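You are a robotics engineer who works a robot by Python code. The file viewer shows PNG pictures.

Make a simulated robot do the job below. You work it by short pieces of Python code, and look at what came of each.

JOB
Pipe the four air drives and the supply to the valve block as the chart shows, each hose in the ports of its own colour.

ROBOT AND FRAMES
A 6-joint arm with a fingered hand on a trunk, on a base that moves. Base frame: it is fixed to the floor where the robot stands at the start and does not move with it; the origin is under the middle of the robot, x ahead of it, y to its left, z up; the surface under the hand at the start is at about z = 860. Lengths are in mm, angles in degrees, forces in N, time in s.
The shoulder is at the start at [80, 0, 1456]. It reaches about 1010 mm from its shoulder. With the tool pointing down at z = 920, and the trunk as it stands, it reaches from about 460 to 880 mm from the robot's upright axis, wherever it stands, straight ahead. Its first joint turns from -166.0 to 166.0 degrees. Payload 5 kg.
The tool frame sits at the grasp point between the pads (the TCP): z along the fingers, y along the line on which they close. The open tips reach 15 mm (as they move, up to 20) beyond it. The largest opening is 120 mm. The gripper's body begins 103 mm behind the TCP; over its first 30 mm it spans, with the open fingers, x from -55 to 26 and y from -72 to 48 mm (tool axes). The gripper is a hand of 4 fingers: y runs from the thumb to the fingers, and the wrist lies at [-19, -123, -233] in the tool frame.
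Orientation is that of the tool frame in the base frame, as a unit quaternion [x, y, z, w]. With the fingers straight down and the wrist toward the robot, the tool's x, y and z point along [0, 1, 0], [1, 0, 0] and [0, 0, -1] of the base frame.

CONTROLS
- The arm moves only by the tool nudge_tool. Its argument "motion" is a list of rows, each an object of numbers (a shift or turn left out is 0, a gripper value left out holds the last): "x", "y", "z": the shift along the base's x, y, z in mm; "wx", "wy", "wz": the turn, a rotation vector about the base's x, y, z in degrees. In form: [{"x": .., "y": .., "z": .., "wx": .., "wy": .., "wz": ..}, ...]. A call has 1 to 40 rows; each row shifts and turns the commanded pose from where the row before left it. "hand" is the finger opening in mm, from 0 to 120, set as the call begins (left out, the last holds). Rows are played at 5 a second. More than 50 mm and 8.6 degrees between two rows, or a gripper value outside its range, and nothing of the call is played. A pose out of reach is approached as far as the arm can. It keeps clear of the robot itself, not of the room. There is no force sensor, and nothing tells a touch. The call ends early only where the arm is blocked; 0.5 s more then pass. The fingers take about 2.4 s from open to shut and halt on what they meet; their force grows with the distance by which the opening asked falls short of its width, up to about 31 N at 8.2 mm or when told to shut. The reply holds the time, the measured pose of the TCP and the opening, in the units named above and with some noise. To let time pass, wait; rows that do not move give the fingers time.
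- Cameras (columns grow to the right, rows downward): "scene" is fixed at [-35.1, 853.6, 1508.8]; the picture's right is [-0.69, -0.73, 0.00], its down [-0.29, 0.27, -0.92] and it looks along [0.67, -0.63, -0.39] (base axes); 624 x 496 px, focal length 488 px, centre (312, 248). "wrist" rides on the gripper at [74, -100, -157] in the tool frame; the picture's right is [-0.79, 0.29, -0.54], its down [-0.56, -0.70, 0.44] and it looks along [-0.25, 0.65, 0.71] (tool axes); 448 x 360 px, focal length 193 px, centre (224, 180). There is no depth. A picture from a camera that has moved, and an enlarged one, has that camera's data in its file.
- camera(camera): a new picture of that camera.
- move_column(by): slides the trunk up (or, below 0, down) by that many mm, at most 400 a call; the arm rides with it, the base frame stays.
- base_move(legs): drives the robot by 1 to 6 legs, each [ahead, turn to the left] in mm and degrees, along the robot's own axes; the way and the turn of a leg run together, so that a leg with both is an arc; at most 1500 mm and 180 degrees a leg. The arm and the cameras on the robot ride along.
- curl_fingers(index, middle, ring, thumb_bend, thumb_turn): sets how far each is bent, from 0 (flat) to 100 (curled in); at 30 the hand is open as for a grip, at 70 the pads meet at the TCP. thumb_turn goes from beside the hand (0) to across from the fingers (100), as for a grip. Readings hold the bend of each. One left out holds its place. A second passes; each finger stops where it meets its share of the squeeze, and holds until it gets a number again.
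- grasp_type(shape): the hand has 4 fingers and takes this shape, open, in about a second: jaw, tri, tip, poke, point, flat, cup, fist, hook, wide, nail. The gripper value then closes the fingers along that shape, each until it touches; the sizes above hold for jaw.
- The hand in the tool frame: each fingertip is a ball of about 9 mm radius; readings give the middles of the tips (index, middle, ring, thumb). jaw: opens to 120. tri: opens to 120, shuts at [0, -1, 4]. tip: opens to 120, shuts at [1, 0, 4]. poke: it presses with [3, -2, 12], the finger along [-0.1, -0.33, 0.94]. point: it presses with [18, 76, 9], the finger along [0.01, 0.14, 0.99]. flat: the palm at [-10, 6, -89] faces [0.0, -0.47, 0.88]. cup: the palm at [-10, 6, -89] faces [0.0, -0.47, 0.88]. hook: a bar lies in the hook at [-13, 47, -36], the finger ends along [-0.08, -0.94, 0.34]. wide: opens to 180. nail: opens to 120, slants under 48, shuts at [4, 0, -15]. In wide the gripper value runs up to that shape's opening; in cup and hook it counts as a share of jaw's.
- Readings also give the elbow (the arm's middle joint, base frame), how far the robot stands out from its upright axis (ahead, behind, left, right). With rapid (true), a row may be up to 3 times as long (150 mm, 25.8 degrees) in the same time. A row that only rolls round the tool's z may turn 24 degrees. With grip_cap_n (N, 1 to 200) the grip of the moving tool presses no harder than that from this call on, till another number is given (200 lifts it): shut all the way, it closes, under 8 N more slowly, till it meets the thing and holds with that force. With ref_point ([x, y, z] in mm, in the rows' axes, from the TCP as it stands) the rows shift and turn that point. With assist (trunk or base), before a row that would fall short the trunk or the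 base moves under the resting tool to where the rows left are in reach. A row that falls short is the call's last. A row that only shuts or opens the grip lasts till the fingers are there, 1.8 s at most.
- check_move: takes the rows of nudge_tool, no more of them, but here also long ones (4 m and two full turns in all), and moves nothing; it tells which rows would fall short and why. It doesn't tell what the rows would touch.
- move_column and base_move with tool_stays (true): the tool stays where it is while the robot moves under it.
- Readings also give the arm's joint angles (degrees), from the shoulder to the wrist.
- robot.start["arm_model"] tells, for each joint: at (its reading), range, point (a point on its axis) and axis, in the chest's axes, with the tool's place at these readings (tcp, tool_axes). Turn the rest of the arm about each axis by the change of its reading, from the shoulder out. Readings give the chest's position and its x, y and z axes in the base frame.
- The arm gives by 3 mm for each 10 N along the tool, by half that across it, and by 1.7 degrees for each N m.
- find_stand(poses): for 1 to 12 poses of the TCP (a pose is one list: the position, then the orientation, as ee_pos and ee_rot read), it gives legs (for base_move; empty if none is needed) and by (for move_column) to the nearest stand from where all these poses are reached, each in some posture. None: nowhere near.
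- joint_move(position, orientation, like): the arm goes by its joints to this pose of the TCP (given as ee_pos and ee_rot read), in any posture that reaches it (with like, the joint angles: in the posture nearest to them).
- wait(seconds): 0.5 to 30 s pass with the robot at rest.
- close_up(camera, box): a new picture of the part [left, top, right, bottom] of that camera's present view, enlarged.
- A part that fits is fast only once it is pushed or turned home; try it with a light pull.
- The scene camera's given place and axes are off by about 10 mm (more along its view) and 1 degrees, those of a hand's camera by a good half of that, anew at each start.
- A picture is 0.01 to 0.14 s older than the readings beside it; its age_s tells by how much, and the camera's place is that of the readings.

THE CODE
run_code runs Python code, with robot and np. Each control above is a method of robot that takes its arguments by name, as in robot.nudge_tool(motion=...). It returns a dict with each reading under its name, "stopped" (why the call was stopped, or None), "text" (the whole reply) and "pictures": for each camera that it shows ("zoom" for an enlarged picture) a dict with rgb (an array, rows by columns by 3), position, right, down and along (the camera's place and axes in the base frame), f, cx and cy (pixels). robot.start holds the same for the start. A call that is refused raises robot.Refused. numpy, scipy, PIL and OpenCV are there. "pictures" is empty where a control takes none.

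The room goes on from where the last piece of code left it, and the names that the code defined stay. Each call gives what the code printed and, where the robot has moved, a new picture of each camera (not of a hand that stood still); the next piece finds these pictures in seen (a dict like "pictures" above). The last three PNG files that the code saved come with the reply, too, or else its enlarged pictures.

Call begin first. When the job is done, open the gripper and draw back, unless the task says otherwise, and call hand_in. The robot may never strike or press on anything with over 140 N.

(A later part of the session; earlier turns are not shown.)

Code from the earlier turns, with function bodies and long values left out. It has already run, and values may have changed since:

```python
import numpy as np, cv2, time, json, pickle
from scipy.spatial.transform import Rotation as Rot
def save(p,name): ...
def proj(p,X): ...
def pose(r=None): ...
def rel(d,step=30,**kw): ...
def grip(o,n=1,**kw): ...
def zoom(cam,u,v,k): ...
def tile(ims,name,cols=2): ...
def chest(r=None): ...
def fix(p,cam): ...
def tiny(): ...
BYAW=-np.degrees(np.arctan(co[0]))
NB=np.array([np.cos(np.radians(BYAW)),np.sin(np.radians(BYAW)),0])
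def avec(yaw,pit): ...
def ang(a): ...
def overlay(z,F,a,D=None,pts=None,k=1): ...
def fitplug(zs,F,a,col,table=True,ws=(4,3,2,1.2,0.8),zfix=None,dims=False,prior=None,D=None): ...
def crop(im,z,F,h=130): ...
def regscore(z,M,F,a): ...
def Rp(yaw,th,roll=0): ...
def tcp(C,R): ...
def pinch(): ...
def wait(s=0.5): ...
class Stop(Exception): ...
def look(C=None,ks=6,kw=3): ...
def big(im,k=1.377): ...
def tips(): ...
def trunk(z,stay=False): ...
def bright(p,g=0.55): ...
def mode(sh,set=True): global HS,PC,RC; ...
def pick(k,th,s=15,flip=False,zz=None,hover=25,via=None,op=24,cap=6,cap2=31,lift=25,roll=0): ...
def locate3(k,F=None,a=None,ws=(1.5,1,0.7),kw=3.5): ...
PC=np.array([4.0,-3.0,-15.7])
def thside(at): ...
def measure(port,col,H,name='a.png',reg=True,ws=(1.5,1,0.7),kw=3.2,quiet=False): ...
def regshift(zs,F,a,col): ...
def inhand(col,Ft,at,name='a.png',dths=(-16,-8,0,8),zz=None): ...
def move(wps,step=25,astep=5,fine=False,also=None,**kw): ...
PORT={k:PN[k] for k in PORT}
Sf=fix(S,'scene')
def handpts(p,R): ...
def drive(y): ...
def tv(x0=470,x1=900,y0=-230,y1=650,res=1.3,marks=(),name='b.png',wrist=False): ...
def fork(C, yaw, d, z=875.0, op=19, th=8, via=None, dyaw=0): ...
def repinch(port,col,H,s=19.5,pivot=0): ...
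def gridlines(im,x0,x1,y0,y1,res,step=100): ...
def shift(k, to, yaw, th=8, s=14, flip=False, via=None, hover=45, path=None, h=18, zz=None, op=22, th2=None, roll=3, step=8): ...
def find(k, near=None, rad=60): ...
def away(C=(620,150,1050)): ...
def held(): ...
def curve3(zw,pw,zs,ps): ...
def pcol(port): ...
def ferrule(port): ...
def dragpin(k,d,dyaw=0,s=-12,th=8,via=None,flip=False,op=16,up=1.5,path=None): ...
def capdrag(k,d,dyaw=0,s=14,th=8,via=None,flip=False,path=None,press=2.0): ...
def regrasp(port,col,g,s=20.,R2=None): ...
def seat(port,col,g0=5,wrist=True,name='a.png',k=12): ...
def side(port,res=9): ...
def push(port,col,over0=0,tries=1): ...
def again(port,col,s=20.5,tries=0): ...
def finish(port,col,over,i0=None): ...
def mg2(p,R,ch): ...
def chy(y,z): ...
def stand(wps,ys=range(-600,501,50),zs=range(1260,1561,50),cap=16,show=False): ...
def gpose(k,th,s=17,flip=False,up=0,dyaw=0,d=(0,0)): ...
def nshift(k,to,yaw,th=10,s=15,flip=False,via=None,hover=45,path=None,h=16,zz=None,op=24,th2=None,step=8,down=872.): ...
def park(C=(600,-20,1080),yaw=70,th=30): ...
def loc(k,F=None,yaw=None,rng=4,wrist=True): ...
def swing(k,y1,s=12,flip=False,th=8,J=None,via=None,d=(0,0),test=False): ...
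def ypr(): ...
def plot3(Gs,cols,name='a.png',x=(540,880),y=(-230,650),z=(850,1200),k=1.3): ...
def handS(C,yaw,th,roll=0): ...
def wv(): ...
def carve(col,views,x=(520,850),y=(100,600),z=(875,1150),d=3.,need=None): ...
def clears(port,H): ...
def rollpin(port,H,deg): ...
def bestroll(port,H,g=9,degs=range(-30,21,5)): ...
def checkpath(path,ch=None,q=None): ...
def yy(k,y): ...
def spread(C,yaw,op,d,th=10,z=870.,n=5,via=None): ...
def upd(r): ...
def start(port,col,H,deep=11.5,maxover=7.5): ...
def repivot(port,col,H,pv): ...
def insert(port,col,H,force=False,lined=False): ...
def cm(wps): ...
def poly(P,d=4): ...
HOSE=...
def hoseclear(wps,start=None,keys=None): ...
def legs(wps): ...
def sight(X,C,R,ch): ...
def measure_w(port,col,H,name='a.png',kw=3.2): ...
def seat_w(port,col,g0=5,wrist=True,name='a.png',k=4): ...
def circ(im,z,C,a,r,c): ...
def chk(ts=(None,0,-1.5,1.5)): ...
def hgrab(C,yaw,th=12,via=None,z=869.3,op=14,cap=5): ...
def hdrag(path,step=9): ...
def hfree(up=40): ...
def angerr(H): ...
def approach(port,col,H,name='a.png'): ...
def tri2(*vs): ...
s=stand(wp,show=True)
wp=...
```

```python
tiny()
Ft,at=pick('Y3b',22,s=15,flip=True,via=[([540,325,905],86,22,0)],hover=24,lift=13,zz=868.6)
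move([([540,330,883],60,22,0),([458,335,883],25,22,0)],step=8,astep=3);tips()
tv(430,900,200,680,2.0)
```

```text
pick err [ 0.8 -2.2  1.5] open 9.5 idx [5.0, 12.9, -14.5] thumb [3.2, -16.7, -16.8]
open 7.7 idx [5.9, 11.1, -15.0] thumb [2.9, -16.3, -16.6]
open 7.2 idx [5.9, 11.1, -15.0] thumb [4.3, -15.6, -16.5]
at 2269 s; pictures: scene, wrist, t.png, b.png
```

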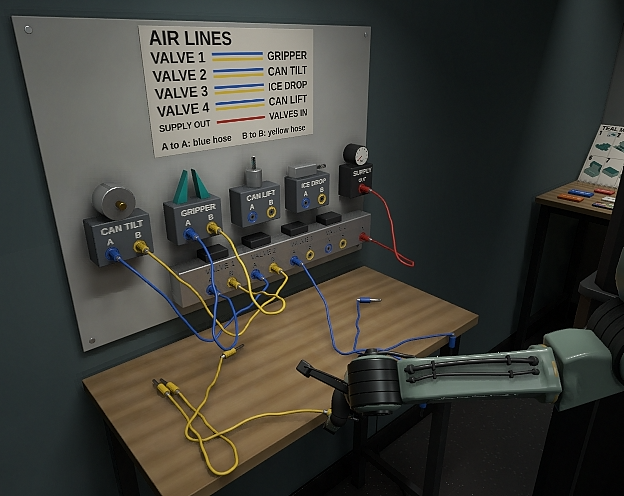

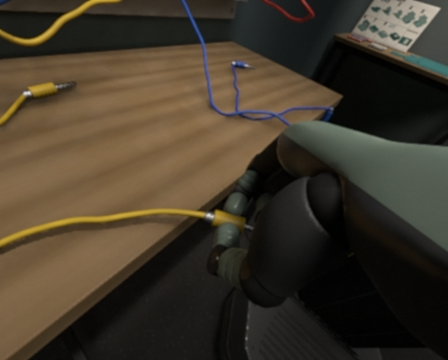

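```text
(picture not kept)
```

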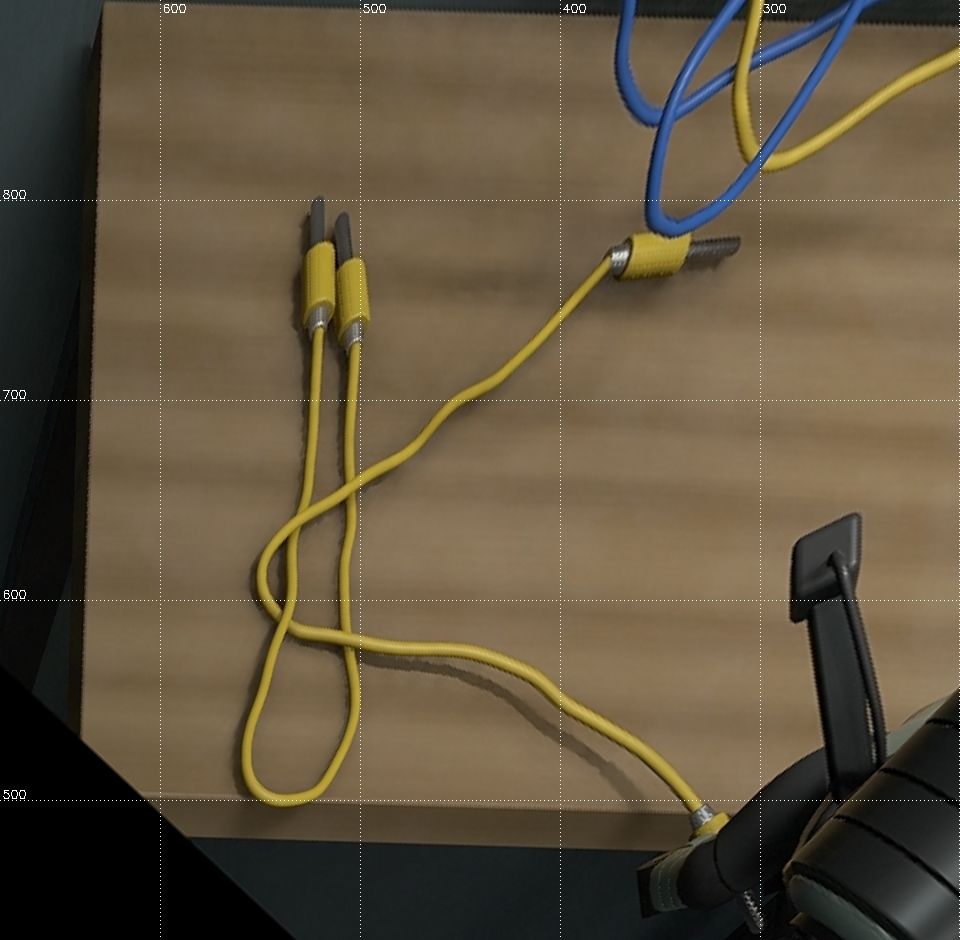

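```python
tiny()
rel([0,0,871-pinch()[2]],step=4);wait();grip(26,3);rel([0,0,35],step=8);wait(1)
move([([440,330,960],60,25,0),([440,300,960],120,15,0)],step=30,astep=7)
src='''
DN=np.array([0.001,0,-1.])
def hfit(k,F,name='a.png',kw=4):
    zs=look(np.array(F,float)+[0,0,8],9,kw);best=None
    for d in ([0,0,0],[8,0,0],[-8,0,0],[0,8,0],[0,-8,0],[0,0,8],[0,0,-8]):
        G,_=regshift(zs,np.array(F,float)+d,DN,k[0]);sc=sum(regscore(z,z['M'],G,DN) for z in zs)
        if best is None or sc>best[0]: best=(sc,G)
    F2,a2,info,pts=fitplug(zs,best[1],avec(0,-88),k[0],table=False,ws=(1.5,1,0.7));print(k,F2,np.round(a2,2).tolist(),info['n'],info['N'],round(best[0],2))
    if name: tile([crop(overlay(dict(zs[0],rgb=bright(zs[0],0.6)),F2,a2,None,pts[0]),zs[0],F2,180),overlay(dict(zs[1],rgb=bright(zs[1],0.6)),F2,a2,None,pts[1])],name)
    return F2,a2
def hpick(F2,th=27,s=18.5,depth=1.5):
    C=F2+[-depth,0,s];grip(24,2)
    rel(C+[-13,0,0]-pinch(),step=8);wait();d=C-pinch();rel([0,d[1],d[2]]);rel([d[0],0,0],step=3);wait();print('err',pinch()-C,end=' ')
    p,R=pose();at=R.inv().apply([0,0,-1.]);Ft=R.inv().apply(F2-p)
    grip(0,3,grip_cap_n=6);tips();grip(0,3,grip_cap_n=31);rel([-5,0,8],step=4);wait();tips()
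    if not held(): raise Stop('missed')
    return Ft,at
'''
open('libD.py','a').write(src);exec(src)
z=zoom('scene',*proj(Sf,[490,335,850]),5);save(bright(z,0.6),'b.png');tv(430,900,200,680,1.6,name='a.png')
```

```text
at 2279 s; pictures: scene, wrist, t.png, b.png, a.png
```

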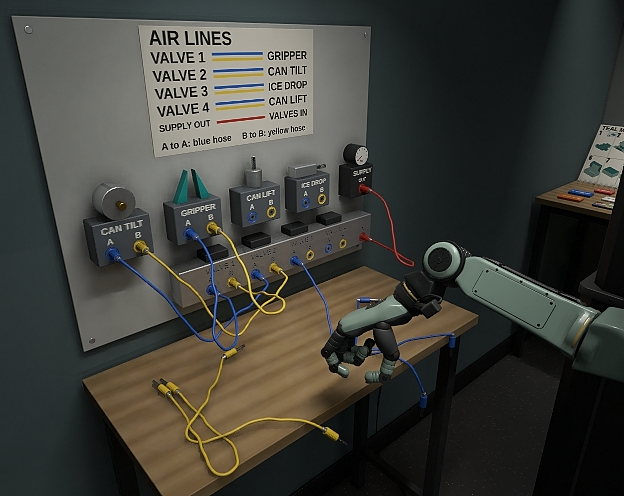

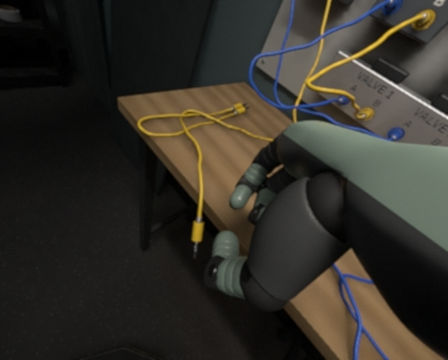

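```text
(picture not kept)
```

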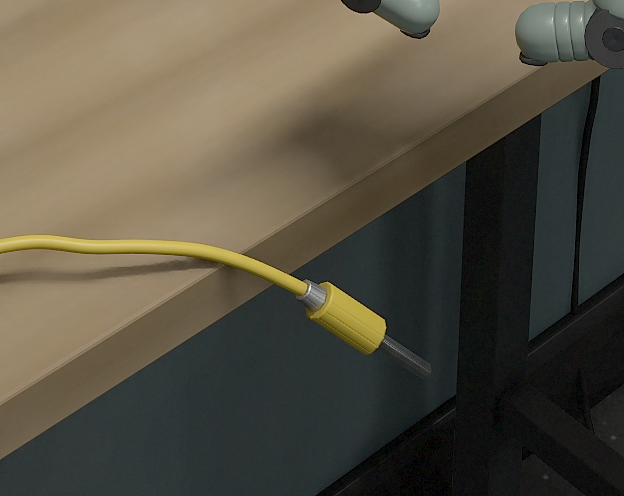

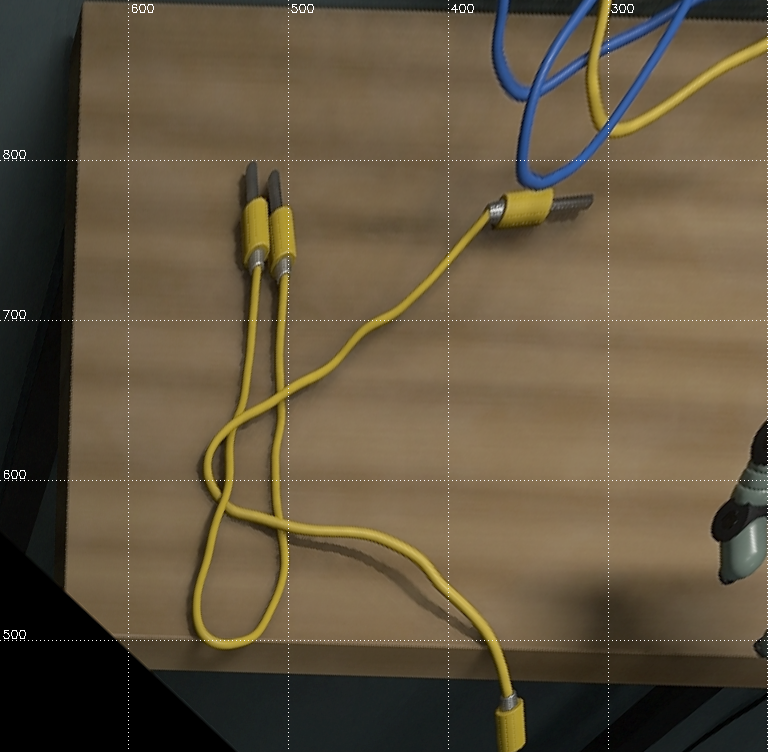

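```python
tiny()
Wf=wv();zs=fix(zoom('scene',*proj(Sf,[490,335,850]),5),'scene')
A_,e1=tri2((zs,(313,295)),(Wf,(199,219)));B_,e2=tri2((zs,(430,373)),(Wf,(195,257)));print(A_,e1,B_,e2)
a=(B_-A_)/np.linalg.norm(B_-A_);print(ang(a),np.linalg.norm(B_-A_))
F,a,ims=locate3('Y3b',F=B_-28*a,a=a);tile(ims,'a.png');yaw,pit=ang(a);yaw%=360;C=F-18.5*a
print(stand([(C,yaw,27+pit,0),(C+[0,0,50],yaw,27+pit,0),(np.array([480,300,950.]),120,27,0)],show=True))
```

```text
[477.3 347.2 844.1] [0.2, 0.2] [450.7 311.9 802.5] [1.1, 1.1]
(np.float64(-126.90306056284055), np.float64(-43.30492832568141)) 60.67509477958552
Y3b [463.8 327.5 820.5] [-129.6  -42.9] centre [470.5 335.5 830.2] {'n': [62, 47], 'N': [70, 48], 'med': [0.11, 0.16]}
[(-350, 1260, 17), (-300, 1310, 23), (-250, 1360, 22), (-200, 1410, 23), (-150, 1460, 24), (-100, 1510, 25), (-50, 1510, 20), (0, 1560, 22), (50, 1560, 18), (100, 1560, 14), (150, 1560, 10), (200, 1560, 6), (250, 1560, 4), (98, 1560, 14)]
(50, 1560, 18.7)
at 2279 s; pictures: t.png, a.png
```

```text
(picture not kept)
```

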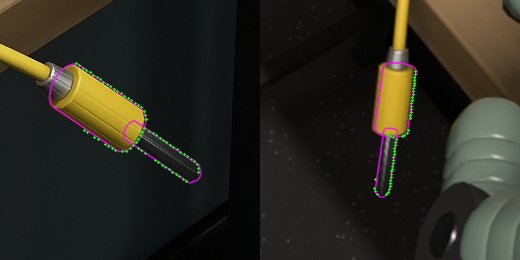

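```python
tiny()
src='''
def euler(x,y,th):
    x=x/np.linalg.norm(x);y=np.array(y,float);y=y-x*(x@y);y/=np.linalg.norm(y);z=np.cross(x,y);t=np.radians(th)
    M=np.array([np.cos(t)*x-np.sin(t)*z,y,np.cos(t)*z+np.sin(t)*x]).T
    roll=np.degrees(np.arcsin(-y[2]));yaw=np.degrees(np.arctan2(y[0],-y[1]))%360
    M2=(Rot.from_euler('z',yaw,degrees=True)*Rot.from_euler('x',roll,degrees=True)).inv().as_matrix()@M
    return (yaw,np.degrees(np.arctan2(M2[0,2],M2[0,0])),roll),z
def edgeclear(C,e):
    R=Rp(*e);P_,r=handpts(tcp(C,R),R);d=np.stack([486.5+0.031*P_[:,1]-P_[:,0],P_[:,2]-860,-210-P_[:,1]],1)
    return (np.where((d>0).any(1),np.linalg.norm(np.clip(d,0,None),axis=1),d.max(1))-r).round()
def apick(F,a,e,z,s=18.5,depth=0.5):
    C=F-s*a-z*depth;grip(24,2)
    move([(C-z*14,*e)],step=8,astep=3);d=C-pinch();rel(d-z*(d@z));rel(z*(d@z),step=3);wait();print('err',pinch()-C,end=' ')
    p,R=pose();at=R.inv().apply(a);Ft=PC+s*at+R.inv().apply(z*2.5)
    grip(0,3,grip_cap_n=6);tips();grip(0,3,grip_cap_n=31);wait();tips()
    if not held(): raise Stop('missed')
    return Ft,at
'''
open('libD.py','a').write(src);exec(src)
for yh in ([0,0.77,-0.64],[-0.15,0.8,-0.55],[-0.3,0.85,-0.45]):
  for th in (22,27):
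    e,zz_=euler(a,yh,th);print(yh,th,np.round(e),edgeclear(C,e)[:12],stand([(C,*e),(C-zz_*50,*e)],ys=range(-300,301,100),zs=[1360,1460,1560]))
```

```text
[0, 0.77, -0.64] 22 [180. -40.  40.] [16. 14. 16. 14. 31. 42. 21.  6.  4. 23. 61. 67.] (98, 1560, 54.0)
[0, 0.77, -0.64] 27 [180. -35.  40.] [15. 14. 15. 14. 29. 40. 18.  1. -0. 17. 57. 64.] (98, 1560, 54.4)
[-0.15, 0.8, -0.55] 22 [191. -34.  34.] [19. 11. 23.  6. 40. 33. 26. 11.  5. 30. 65. 61.] (98, 1560, 50.3)
[-0.15, 0.8, -0.55] 27 [191. -29.  34.] [19. 11. 22.  6. 37. 32. 23.  6.  1. 24. 61. 59.] (98, 1560, 51.1)
[-0.3, 0.85, -0.45] 22 [201. -28.  28.] [23.  8. 30. -2. 47. 24. 31. 16.  6. 37. 68. 53.] (98, 1560, 49.6)
[-0.3, 0.85, -0.45] 27 [201. -23.  28.] [23.  8. 29. -2. 45. 23. 28. 11.  2. 31. 64. 52.] (98, 1560, 46.7)
at 2279 s; pictures: t.png
```

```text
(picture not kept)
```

```python
tiny()
drive(0);e,zz_=euler(a,[-0.15,0.8,-0.55],24.5)
move([([410,330,920],165,-5,15),(C-zz_*55,*e)],step=25,astep=6)
F,a,ims=locate3('Y3b',F=F,a=a);tile(ims,'b.png');e,zz_=euler(a,[-0.15,0.8,-0.55],24.5)
Ft,at=apick(F,a,e,zz_)
move([([462,335,865],188,-20,28),([465,325,905],175,10,10),([475,300,930],150,25,0)],step=9,astep=3);tips()
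Ft,at=inhand('Y',Ft,at,dths=(-8,0,8))
```

```text
base [75.4, -3.1, 1558.0] 88.0 None
Y3b [452.2 325.4 833.8] [-119.8  -52.2] centre [456.5 333.  845.1] {'n': [0, 49], 'N': [0, 49], 'med': [None, 0.04]}
err [1.5 0.5 1.7] open 0.0 idx [6.4, 5.6, -15.2] thumb [2.3, -8.8, -17.2]
open 0.0 idx [5.3, 4.4, -15.2] thumb [2.6, -8.2, -17.5]
Traceback (most recent call last):
  File "code233", line 5, in <module>
    Ft,at=apick(F,a,e,zz_)
          ~~~~~^^^^^^^^^^^
Stop: missed
at 2296 s; pictures: scene, wrist, t.png, b.png
```

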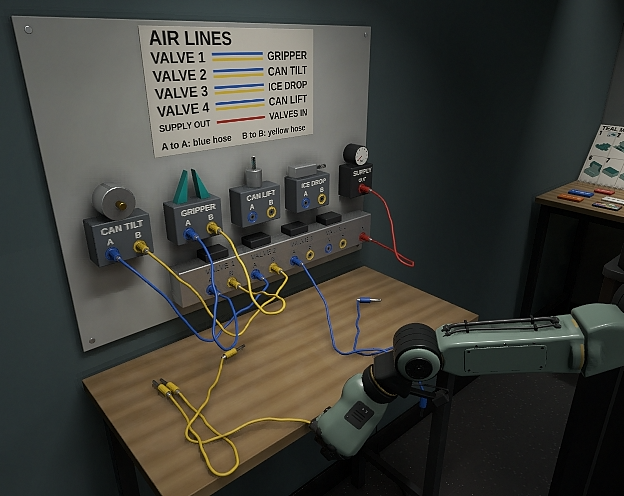

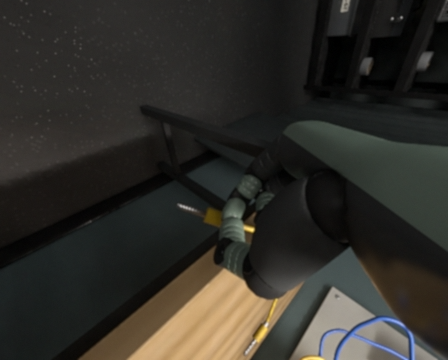

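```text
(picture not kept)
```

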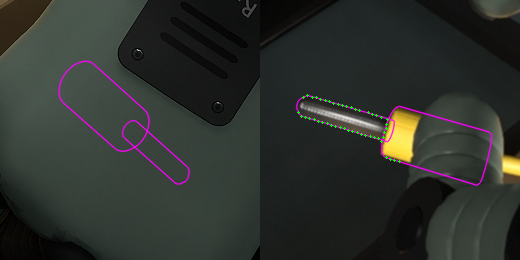

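```python
tiny()
grip(24,3);F=np.array([463.8,327.5,820.5]);a=avec(-129.6,-42.9);e,zz_=euler(a,[-0.15,0.8,-0.55],24.5)
zw=fix(zoom('wrist',*proj(wv(),F),4),'wrist');save(overlay(dict(zw,rgb=bright(zw,0.6)),F,a,None,None),'b.png')
Ft,at=apick(F,a,e,zz_)
move([([462,335,865],188,-20,28),([465,325,905],175,10,10),([475,300,930],150,25,0)],step=9,astep=3);tips()
Ft,at=inhand('Y',Ft,at,dths=(-8,0,8))
```

```text
err [ 1.5  0.5 -1. ] open 9.5 idx [5.2, 12.2, -15.4] thumb [2.4, -17.2, -16.7]
open 8.1 idx [6.2, 10.7, -15.1] thumb [3.1, -15.7, -18.1]
open 7.8 idx [6.2, 10.7, -15.1] thumb [0.0, -14.8, -18.1]
F [459.6 306.6 928.1] dir [157.9  -3.3] th/side [ 28.7 -10.8] grip s -17.1 off [-0.   0.3  0.2] [60, 62] [63, 68]
at 2314 s; pictures: scene, wrist, t.png, b.png, a.png
```

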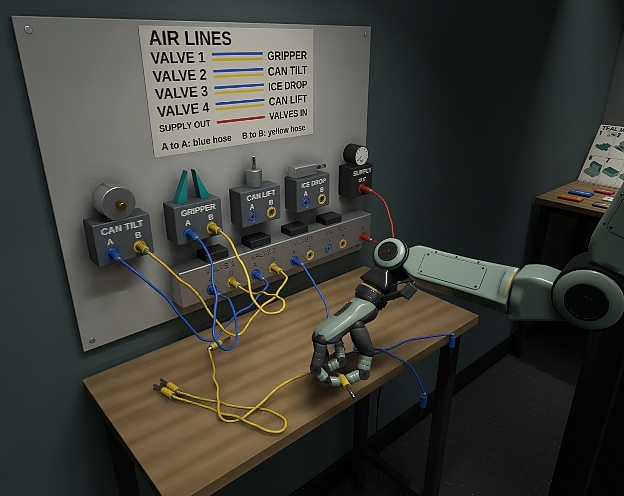

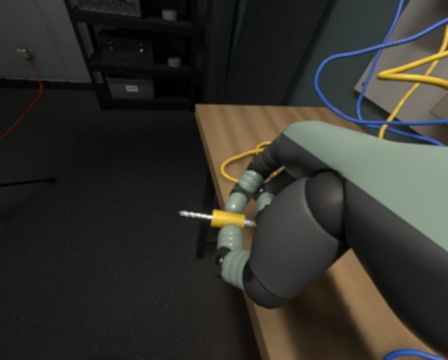

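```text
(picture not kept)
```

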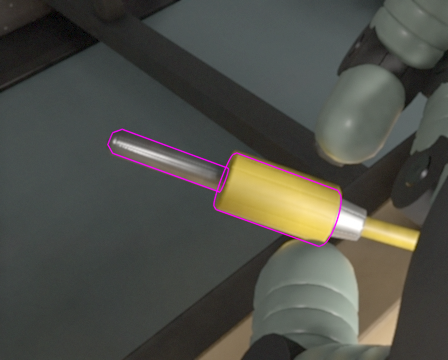

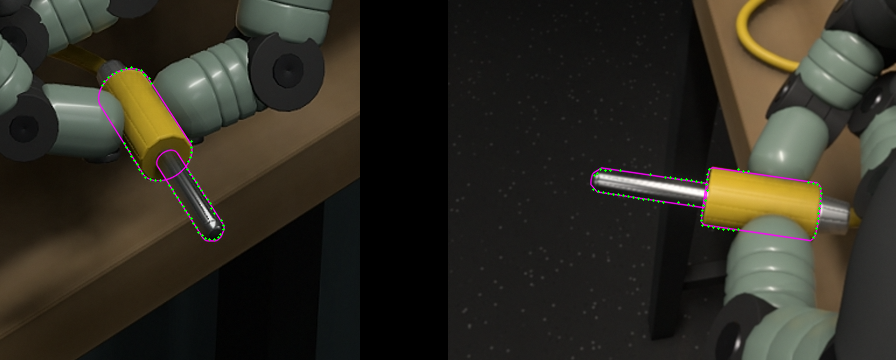

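```python
tiny()
move([([490,260,1020],100,28,0),([520,190,1050],50,30,30)],step=9,astep=3);tips()
z=zoom('scene',*proj(Sf,[620,380,900]),2.6);save(big(bright(z,0.7),1.6),'a.png')
```

```text
open 7.8 idx [6.2, 10.7, -15.1] thumb [0.0, -14.8, -18.1]
at 2322 s; pictures: scene, wrist, t.png, a.png
```

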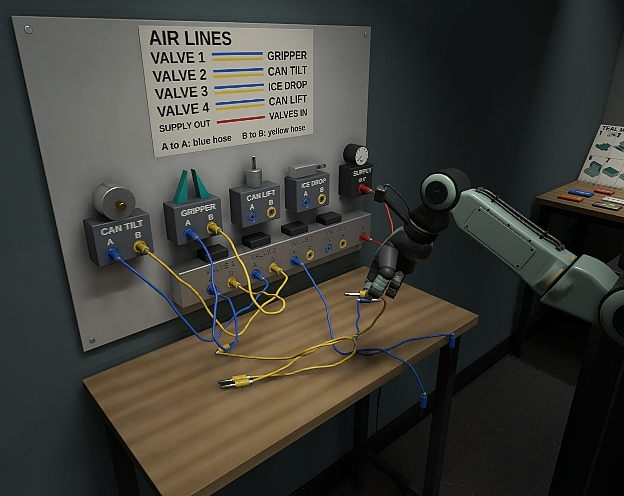

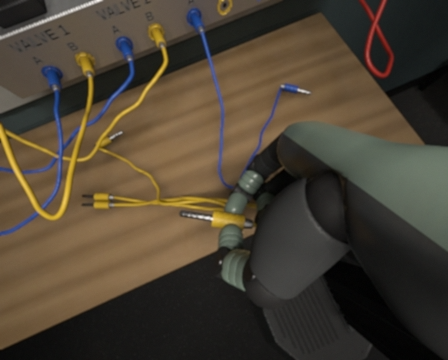

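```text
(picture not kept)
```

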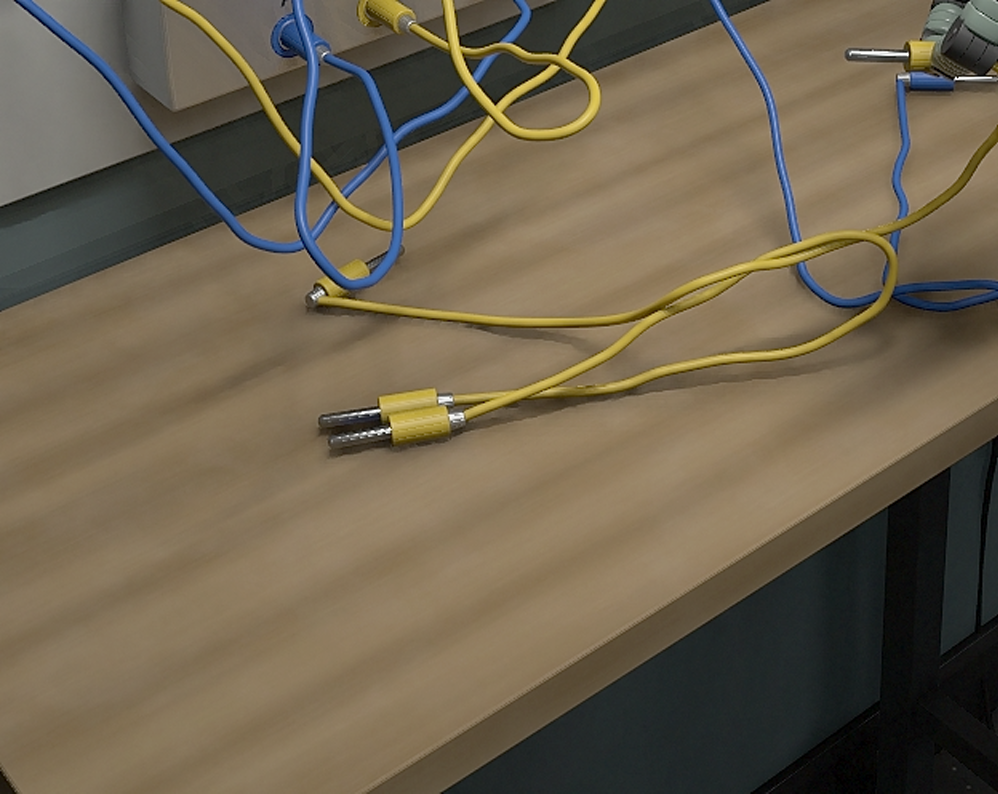

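```python
tiny()
wp=[([550,170,1150],45,55,25),([570,170,1240],40,75,20),([575,170,1330],40,90,15),([575,170,1420],40,95,15)]
print([mg2(tcp(w[0],Rp(*w[1:])),Rp(*w[1:]),chest()) for w in wp],cm(wp))
ims=[]
for w in wp[:2]:
    move([w],step=10,astep=3);tips();ims.append(bright(zoom('scene',*proj(Sf,[620,250,980]),2.6),0.7))
tile(ims,'a.png')
```

```text
[16.68296783023959, 11.086422047243104, 7.067844725590589, 0.0308633840982111] every row is in reach
open 7.8 idx [6.2, 10.7, -15.1] thumb [0.0, -14.8, -18.1]
open 7.8 idx [6.2, 10.7, -15.1] thumb [0.0, -14.8, -18.1]
at 2329 s; pictures: scene, wrist, t.png, a.png
```

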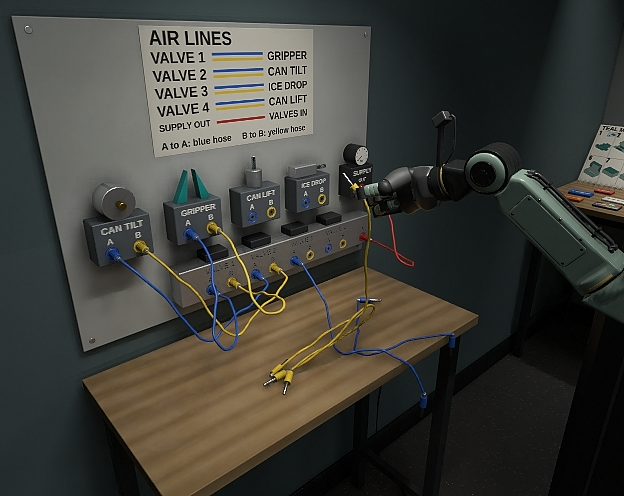

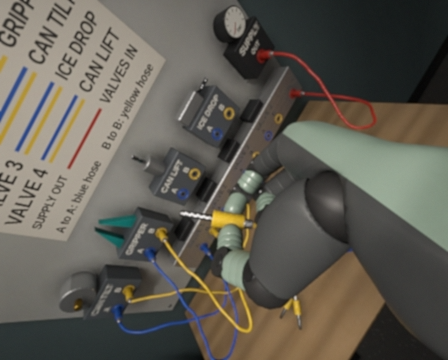

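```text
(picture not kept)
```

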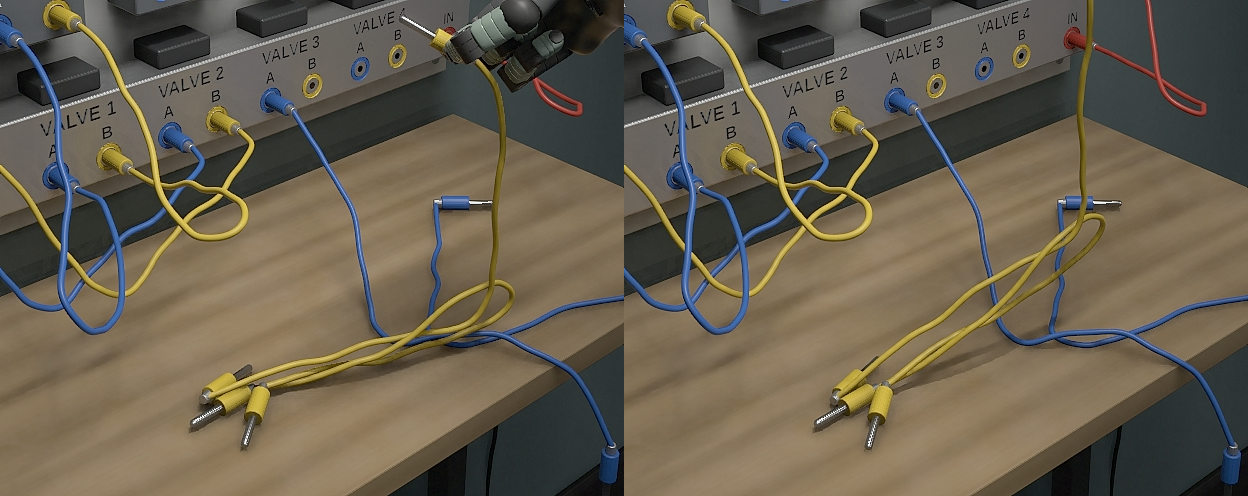

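```python
tiny()
th=thside(at)[0]
wp=[([560,80,1170],35,55,30),([600,30,1110],25,35,50),([690,60,1050],8,th,68),(PORT['V3B']-NB*76,BYAW,th,72),(PORT['V3B']-NB*14,BYAW,th,72)]
legs(wp);print(stand(wp,show=True))
```

```text
[ 560   80 1170] (35, 55, 30) {'Y1': 238, 'B2': 312, 'R': 172, 'Y4': 282, 'B1': 316}
[ 600   30 1110] (25, 35, 50) {'Y1': 257, 'B2': 294, 'R': 80, 'Y4': 251, 'B1': 356}
[ 690   60 1050] (8, np.float64(28.694331151441567), 68) {'Y1': 222, 'B2': 199, 'R': 47, 'Y4': 150, 'B1': 293}
[763.  49. 990.] (np.float64(-1.7604767376933141), np.float64(28.694331151441567), 72) {'Y1': 220, 'B2': 165, 'R': 34, 'Y4': 112, 'B1': 277}
[825.  47. 990.] (np.float64(-1.7604767376933141), np.float64(28.694331151441567), 72) {'Y1': 218, 'B2': 154, 'R': 34, 'Y4': 103, 'B1': 271}
[(-450, 1410, 0), (-400, 1460, 2), (-350, 1460, 6), (-300, 1510, 9), (-250, 1510, 9), (-200, 1510, 8), (-150, 1510, 6), (-100, 1510, 5), (-50, 1510, 3), (0, 1510, 2), (50, 1510, 1), (-4, 1510, 2)]
(-250, 1510, 9.9)
at 2329 s; pictures: t.png
```

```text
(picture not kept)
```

```python
tiny()
drive(-100)
wp=[([560,80,1160],35,58,35),([610,40,1090],25,42,60),([690,60,1040],8,33,72),(PORT['V3B']-NB*76,BYAW,th,76)]
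print([round(mg2(tcp(w[0],Rp(*w[1:])),Rp(*w[1:]),chest())) for w in wp]);legs(wp)
move(wp,step=9,astep=3);tips()
H=measure('V3B','Y',dict(F=Ft,a=at,d=np.zeros(3)))
```

```text
base [71.2, -99.4, 1559.1] 87.4 None
[17, 20, 31, 30]
[ 560   80 1160] (35, 58, 35) {'Y1': 239, 'B2': 307, 'R': 162, 'Y4': 275, 'B1': 316}
[ 610   40 1090] (25, 42, 60) {'Y1': 252, 'B2': 271, 'R': 70, 'Y4': 228, 'B1': 350}
[ 690   60 1040] (8, 33, 72) {'Y1': 222, 'B2': 196, 'R': 41, 'Y4': 145, 'B1': 291}
[763.  49. 990.] (np.float64(-1.7604767376933141), np.float64(28.694331151441567), 76) {'Y1': 222, 'B2': 168, 'R': 25, 'Y4': 113, 'B1': 280}
open 7.4 idx [6.2, 10.7, -15.1] thumb [1.3, -15.9, -17.4]
V3B tip(n,l,z) [-27.7   0.9   3.3] dir [-0.3  8.1] th/side [ 26.3 -10.7] s -17.8 off [-0.9 -0.2  1.7] d [ 0.4 -1.1 -0.8] hole True True [48, 69] [49, 80]
at 2343 s; pictures: scene, wrist, t.png, a.png
```

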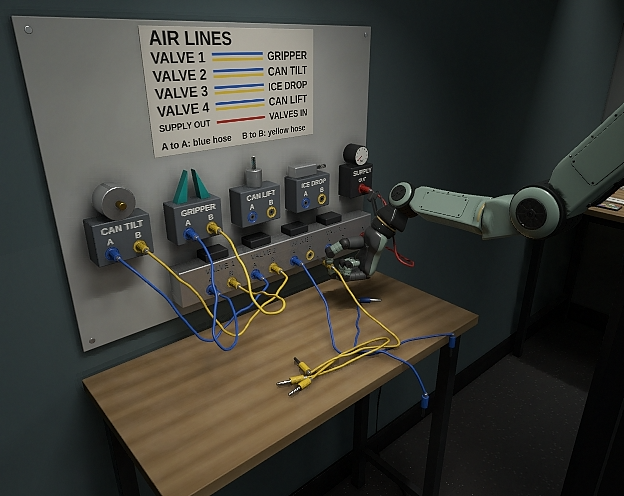

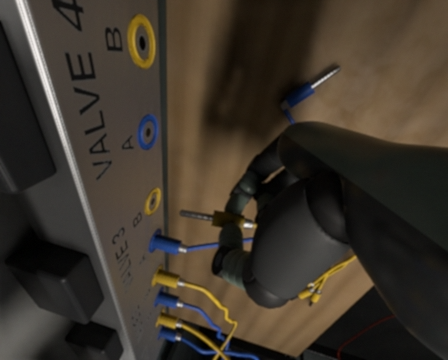

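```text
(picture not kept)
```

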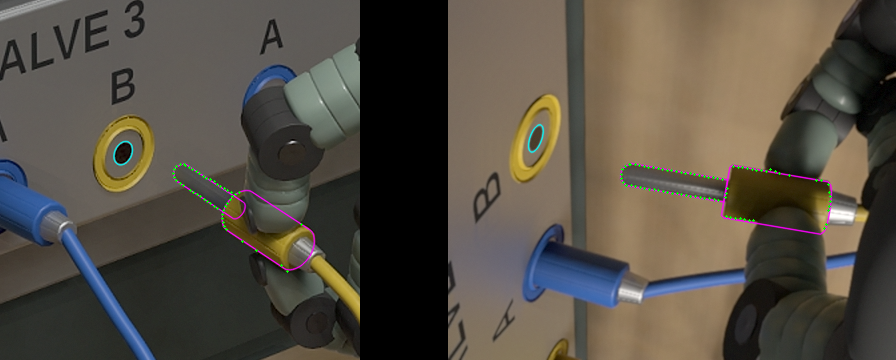

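```python
tiny()
s_=open('libD.py').read();i=s_.rindex('def finish(port');j=s_.index('\n\n',i) if '\n\n' in s_[i:] else len(s_)
src='\n'+s_[i:j].replace('rel(-NB*32+up*20+[0,0,25],step=10)','rel(-NB*28+[0,0,40],step=10)').replace('grip(30,3,grip_cap_n=31)','grip(getattr(st,"rop",28),3,grip_cap_n=31)')+'\n';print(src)
open('libD.py','a').write(src);exec(src)
trunk(1470,True)
H=approach('V3B','Y',H);clears('V3B',H);print(bestroll('V3B',H,0,range(-15,21,5)))
```

```text
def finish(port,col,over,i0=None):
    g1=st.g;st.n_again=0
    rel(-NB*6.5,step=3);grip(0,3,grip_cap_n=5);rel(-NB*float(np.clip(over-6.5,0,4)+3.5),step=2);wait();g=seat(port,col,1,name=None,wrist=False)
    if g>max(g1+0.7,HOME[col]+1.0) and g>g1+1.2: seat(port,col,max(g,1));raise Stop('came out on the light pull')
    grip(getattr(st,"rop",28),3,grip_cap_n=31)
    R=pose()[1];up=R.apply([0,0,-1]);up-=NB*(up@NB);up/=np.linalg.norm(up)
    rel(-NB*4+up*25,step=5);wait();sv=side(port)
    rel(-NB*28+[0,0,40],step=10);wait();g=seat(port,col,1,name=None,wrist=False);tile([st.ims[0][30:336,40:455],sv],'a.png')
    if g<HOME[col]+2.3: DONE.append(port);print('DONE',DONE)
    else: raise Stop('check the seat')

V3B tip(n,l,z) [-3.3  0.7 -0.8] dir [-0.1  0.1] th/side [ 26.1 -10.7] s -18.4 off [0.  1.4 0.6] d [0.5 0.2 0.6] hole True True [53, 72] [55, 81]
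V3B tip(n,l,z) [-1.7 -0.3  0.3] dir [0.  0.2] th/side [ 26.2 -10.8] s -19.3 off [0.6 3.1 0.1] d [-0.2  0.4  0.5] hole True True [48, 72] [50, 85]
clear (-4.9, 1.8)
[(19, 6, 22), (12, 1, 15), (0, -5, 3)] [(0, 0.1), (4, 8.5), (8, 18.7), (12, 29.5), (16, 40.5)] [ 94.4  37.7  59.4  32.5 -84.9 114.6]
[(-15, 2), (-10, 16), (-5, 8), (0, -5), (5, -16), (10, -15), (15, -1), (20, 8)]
at 2349 s; pictures: scene, wrist, t.png, a.png
```

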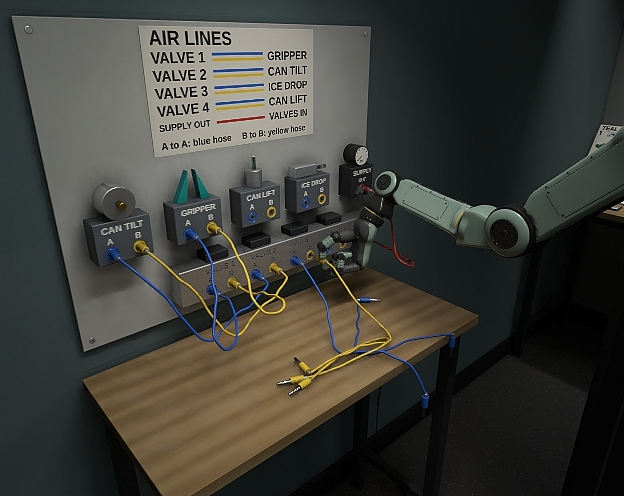

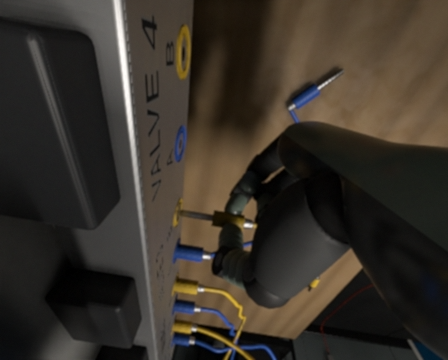

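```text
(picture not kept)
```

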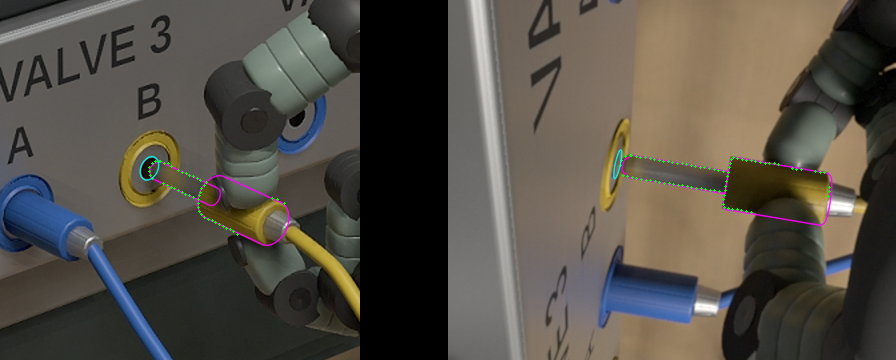

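```python
tiny()
rollpin('V3B',H,-8);H=measure('V3B','Y',H,dths=(0,),name=None);H=approach('V3B','Y',H,name=None);clears('V3B',H)
insert('V3B','Y',H,lined=True,force=True)
```

```text
V3B tip(n,l,z) [-2.  -0.2 -0.2] dir [ 0.1 -0.2] th/side [ 26.4 -10.6] s -20.0 off [-0.1  1.2  0.6] d [-0.8 -0.2 -0.1] hole True True [50, 72] [50, 77]
clear (14.7, 2.4)
[(19, 20, 22), (12, 17, 15), (0, 15, 3)] [(0, 17.5), (4, 22.2), (8, 29.7), (12, 38.7), (16, 48.7)] [ 92.   37.5  62.5  24.3 -86.6 116.9]
out 22.1 q3.6 pn -38.0; out 17.5 q3.6 pn -33.1; out 14.2 q3.6 pn -30.0; over 4.3 open 6.9 idx [6.2, 10.7, -15.1] thumb [0.8, -15.1, -17.0]
repinch, pivot 0
out 13.8 q3.6 pn -29.8; in port: gap 11.1 dir [0.2 0.7] [35, 57]
open 6.3 idx [5.4, 11.6, -15.4] thumb [2.3, -14.3, -16.8]
out 12.6 q3.6 pn -32.9; clearance at home: camera 17 fingers 9
out 6.5 q3.6 pn -24.0; out 0.6 q3.6 pn -18.0; out 0.7 q3.6 pn -17.8; over 11.3
out -0.1 q3.6 pn -19.6; out 0.0 q3.6 pn -54.7; DONE ['IN', 'SO', 'V1A', 'V1B', 'GB', 'V2A', 'TA', 'V2B', 'TB', 'GA', 'V3A', 'V3B']
at 2378 s; pictures: scene, wrist, t.png, a.png
```

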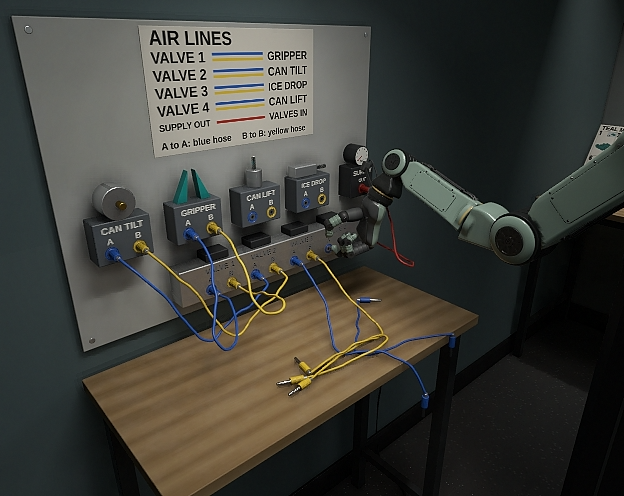

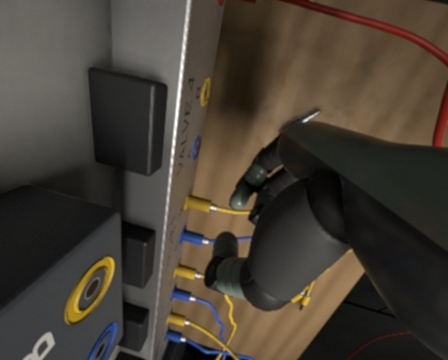

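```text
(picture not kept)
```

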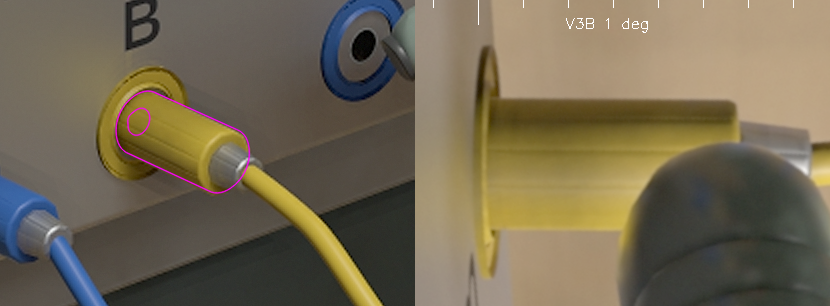

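```python
tiny()
move([([730,90,1080],3,32,70),([600,110,1090],30,38,45),([520,120,1040],40,32,5)],step=30,astep=7);W1=wv()
move([([490,260,1110],45,38,15)],step=30,astep=7)
tv(430,900,-210,400,1.9)
z=zoom('scene',*proj(Sf,[590,160,880]),4.5);save(big(bright(z,0.7),1.7),'a.png')
```

```text
at 2385 s; pictures: scene, wrist, t.png, b.png, a.png
```

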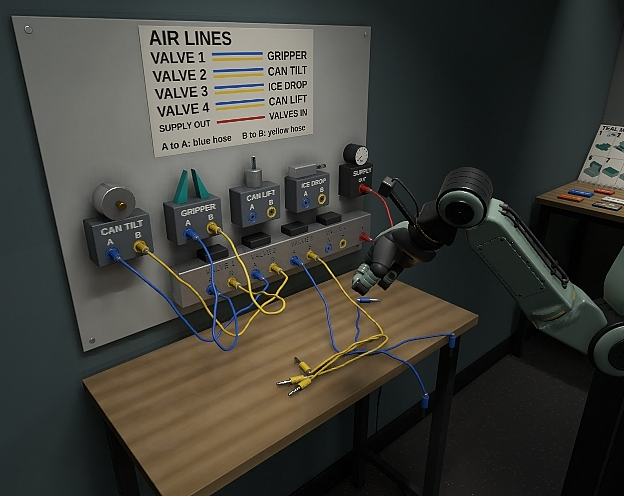

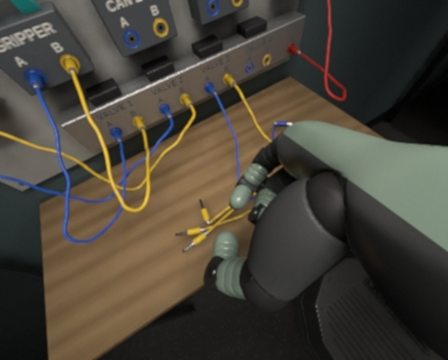

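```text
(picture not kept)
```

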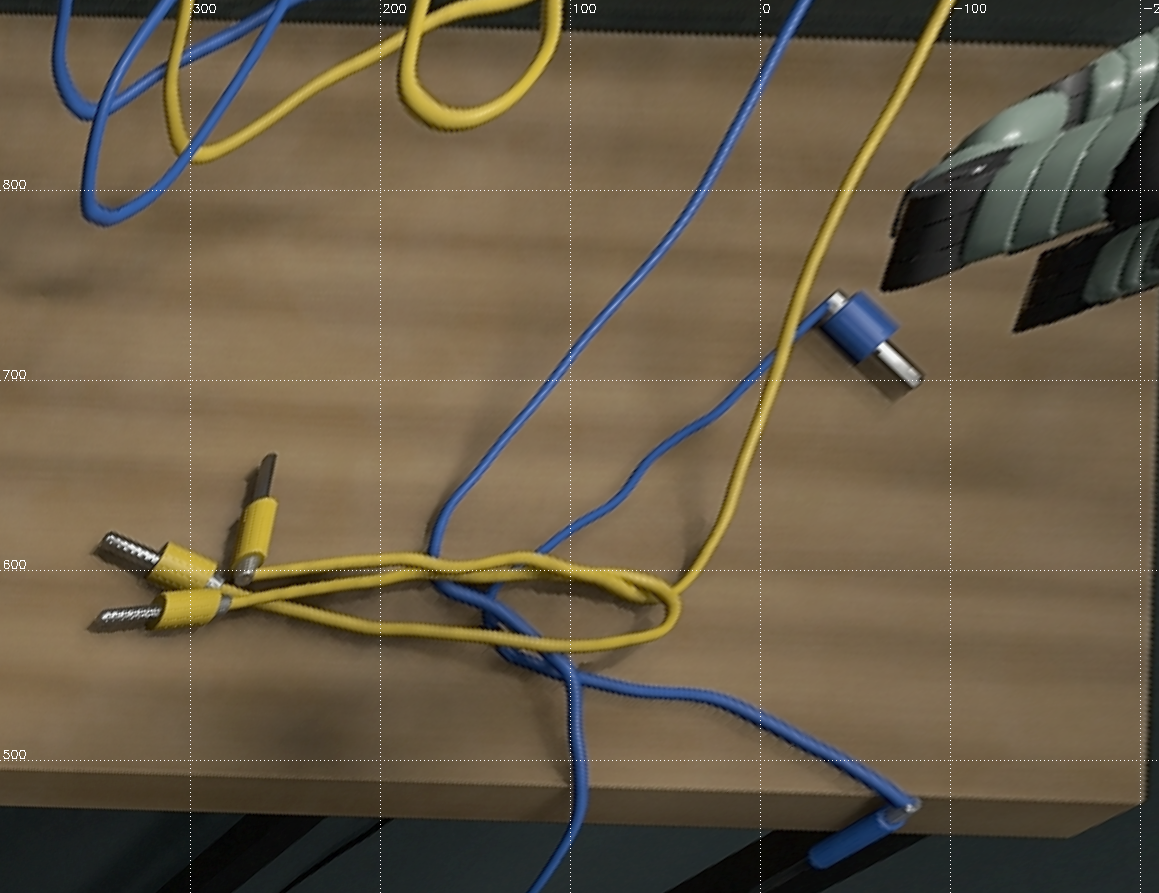

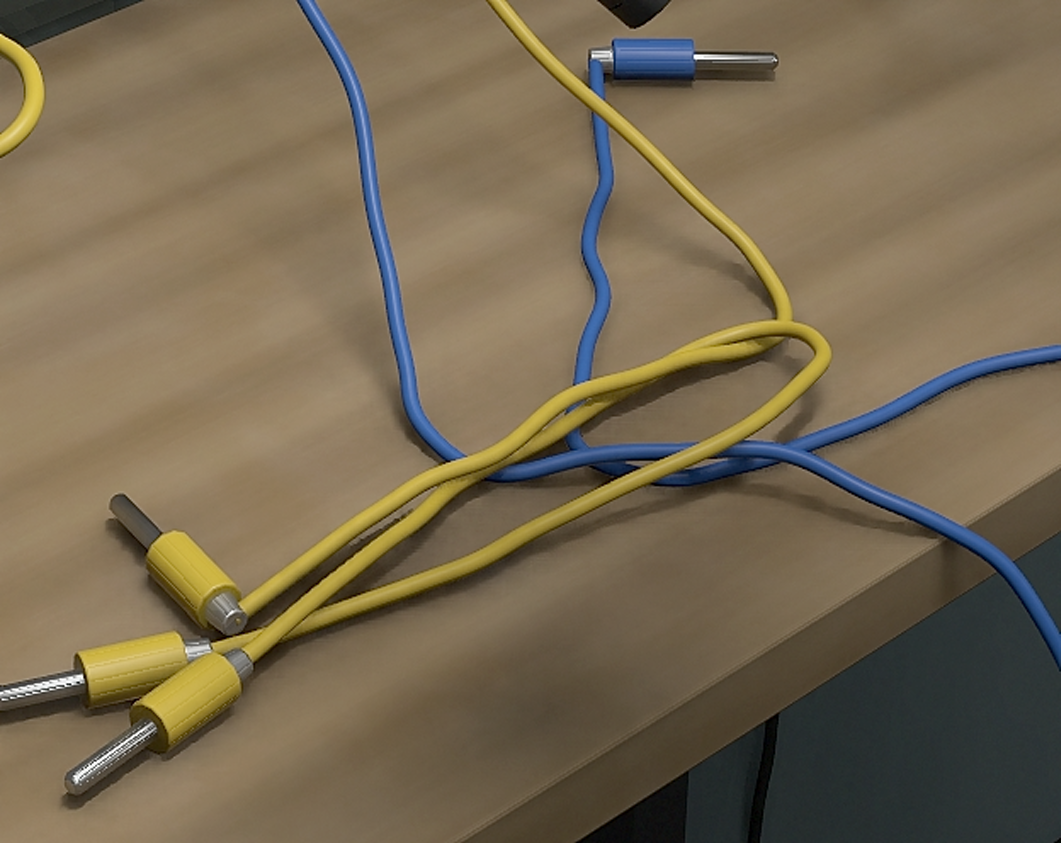

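```python
tiny()
import os,glob
print(os.getcwd())
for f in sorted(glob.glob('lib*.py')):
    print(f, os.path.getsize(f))
import inspect
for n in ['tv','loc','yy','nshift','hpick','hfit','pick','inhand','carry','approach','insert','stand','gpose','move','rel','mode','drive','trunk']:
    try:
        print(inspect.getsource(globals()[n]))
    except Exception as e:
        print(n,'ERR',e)
```

```text
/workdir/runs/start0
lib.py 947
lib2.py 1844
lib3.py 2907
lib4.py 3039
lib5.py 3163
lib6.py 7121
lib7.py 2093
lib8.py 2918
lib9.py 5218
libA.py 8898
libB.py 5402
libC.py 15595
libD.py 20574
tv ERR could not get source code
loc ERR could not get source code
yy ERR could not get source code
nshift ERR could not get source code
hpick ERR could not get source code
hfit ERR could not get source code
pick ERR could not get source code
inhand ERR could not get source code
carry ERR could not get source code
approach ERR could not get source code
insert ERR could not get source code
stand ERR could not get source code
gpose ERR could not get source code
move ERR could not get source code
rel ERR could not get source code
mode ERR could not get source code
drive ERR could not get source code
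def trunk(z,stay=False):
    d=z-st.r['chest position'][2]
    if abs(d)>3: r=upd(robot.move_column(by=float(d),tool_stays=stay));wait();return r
at 2385 s; pictures: t.png
```

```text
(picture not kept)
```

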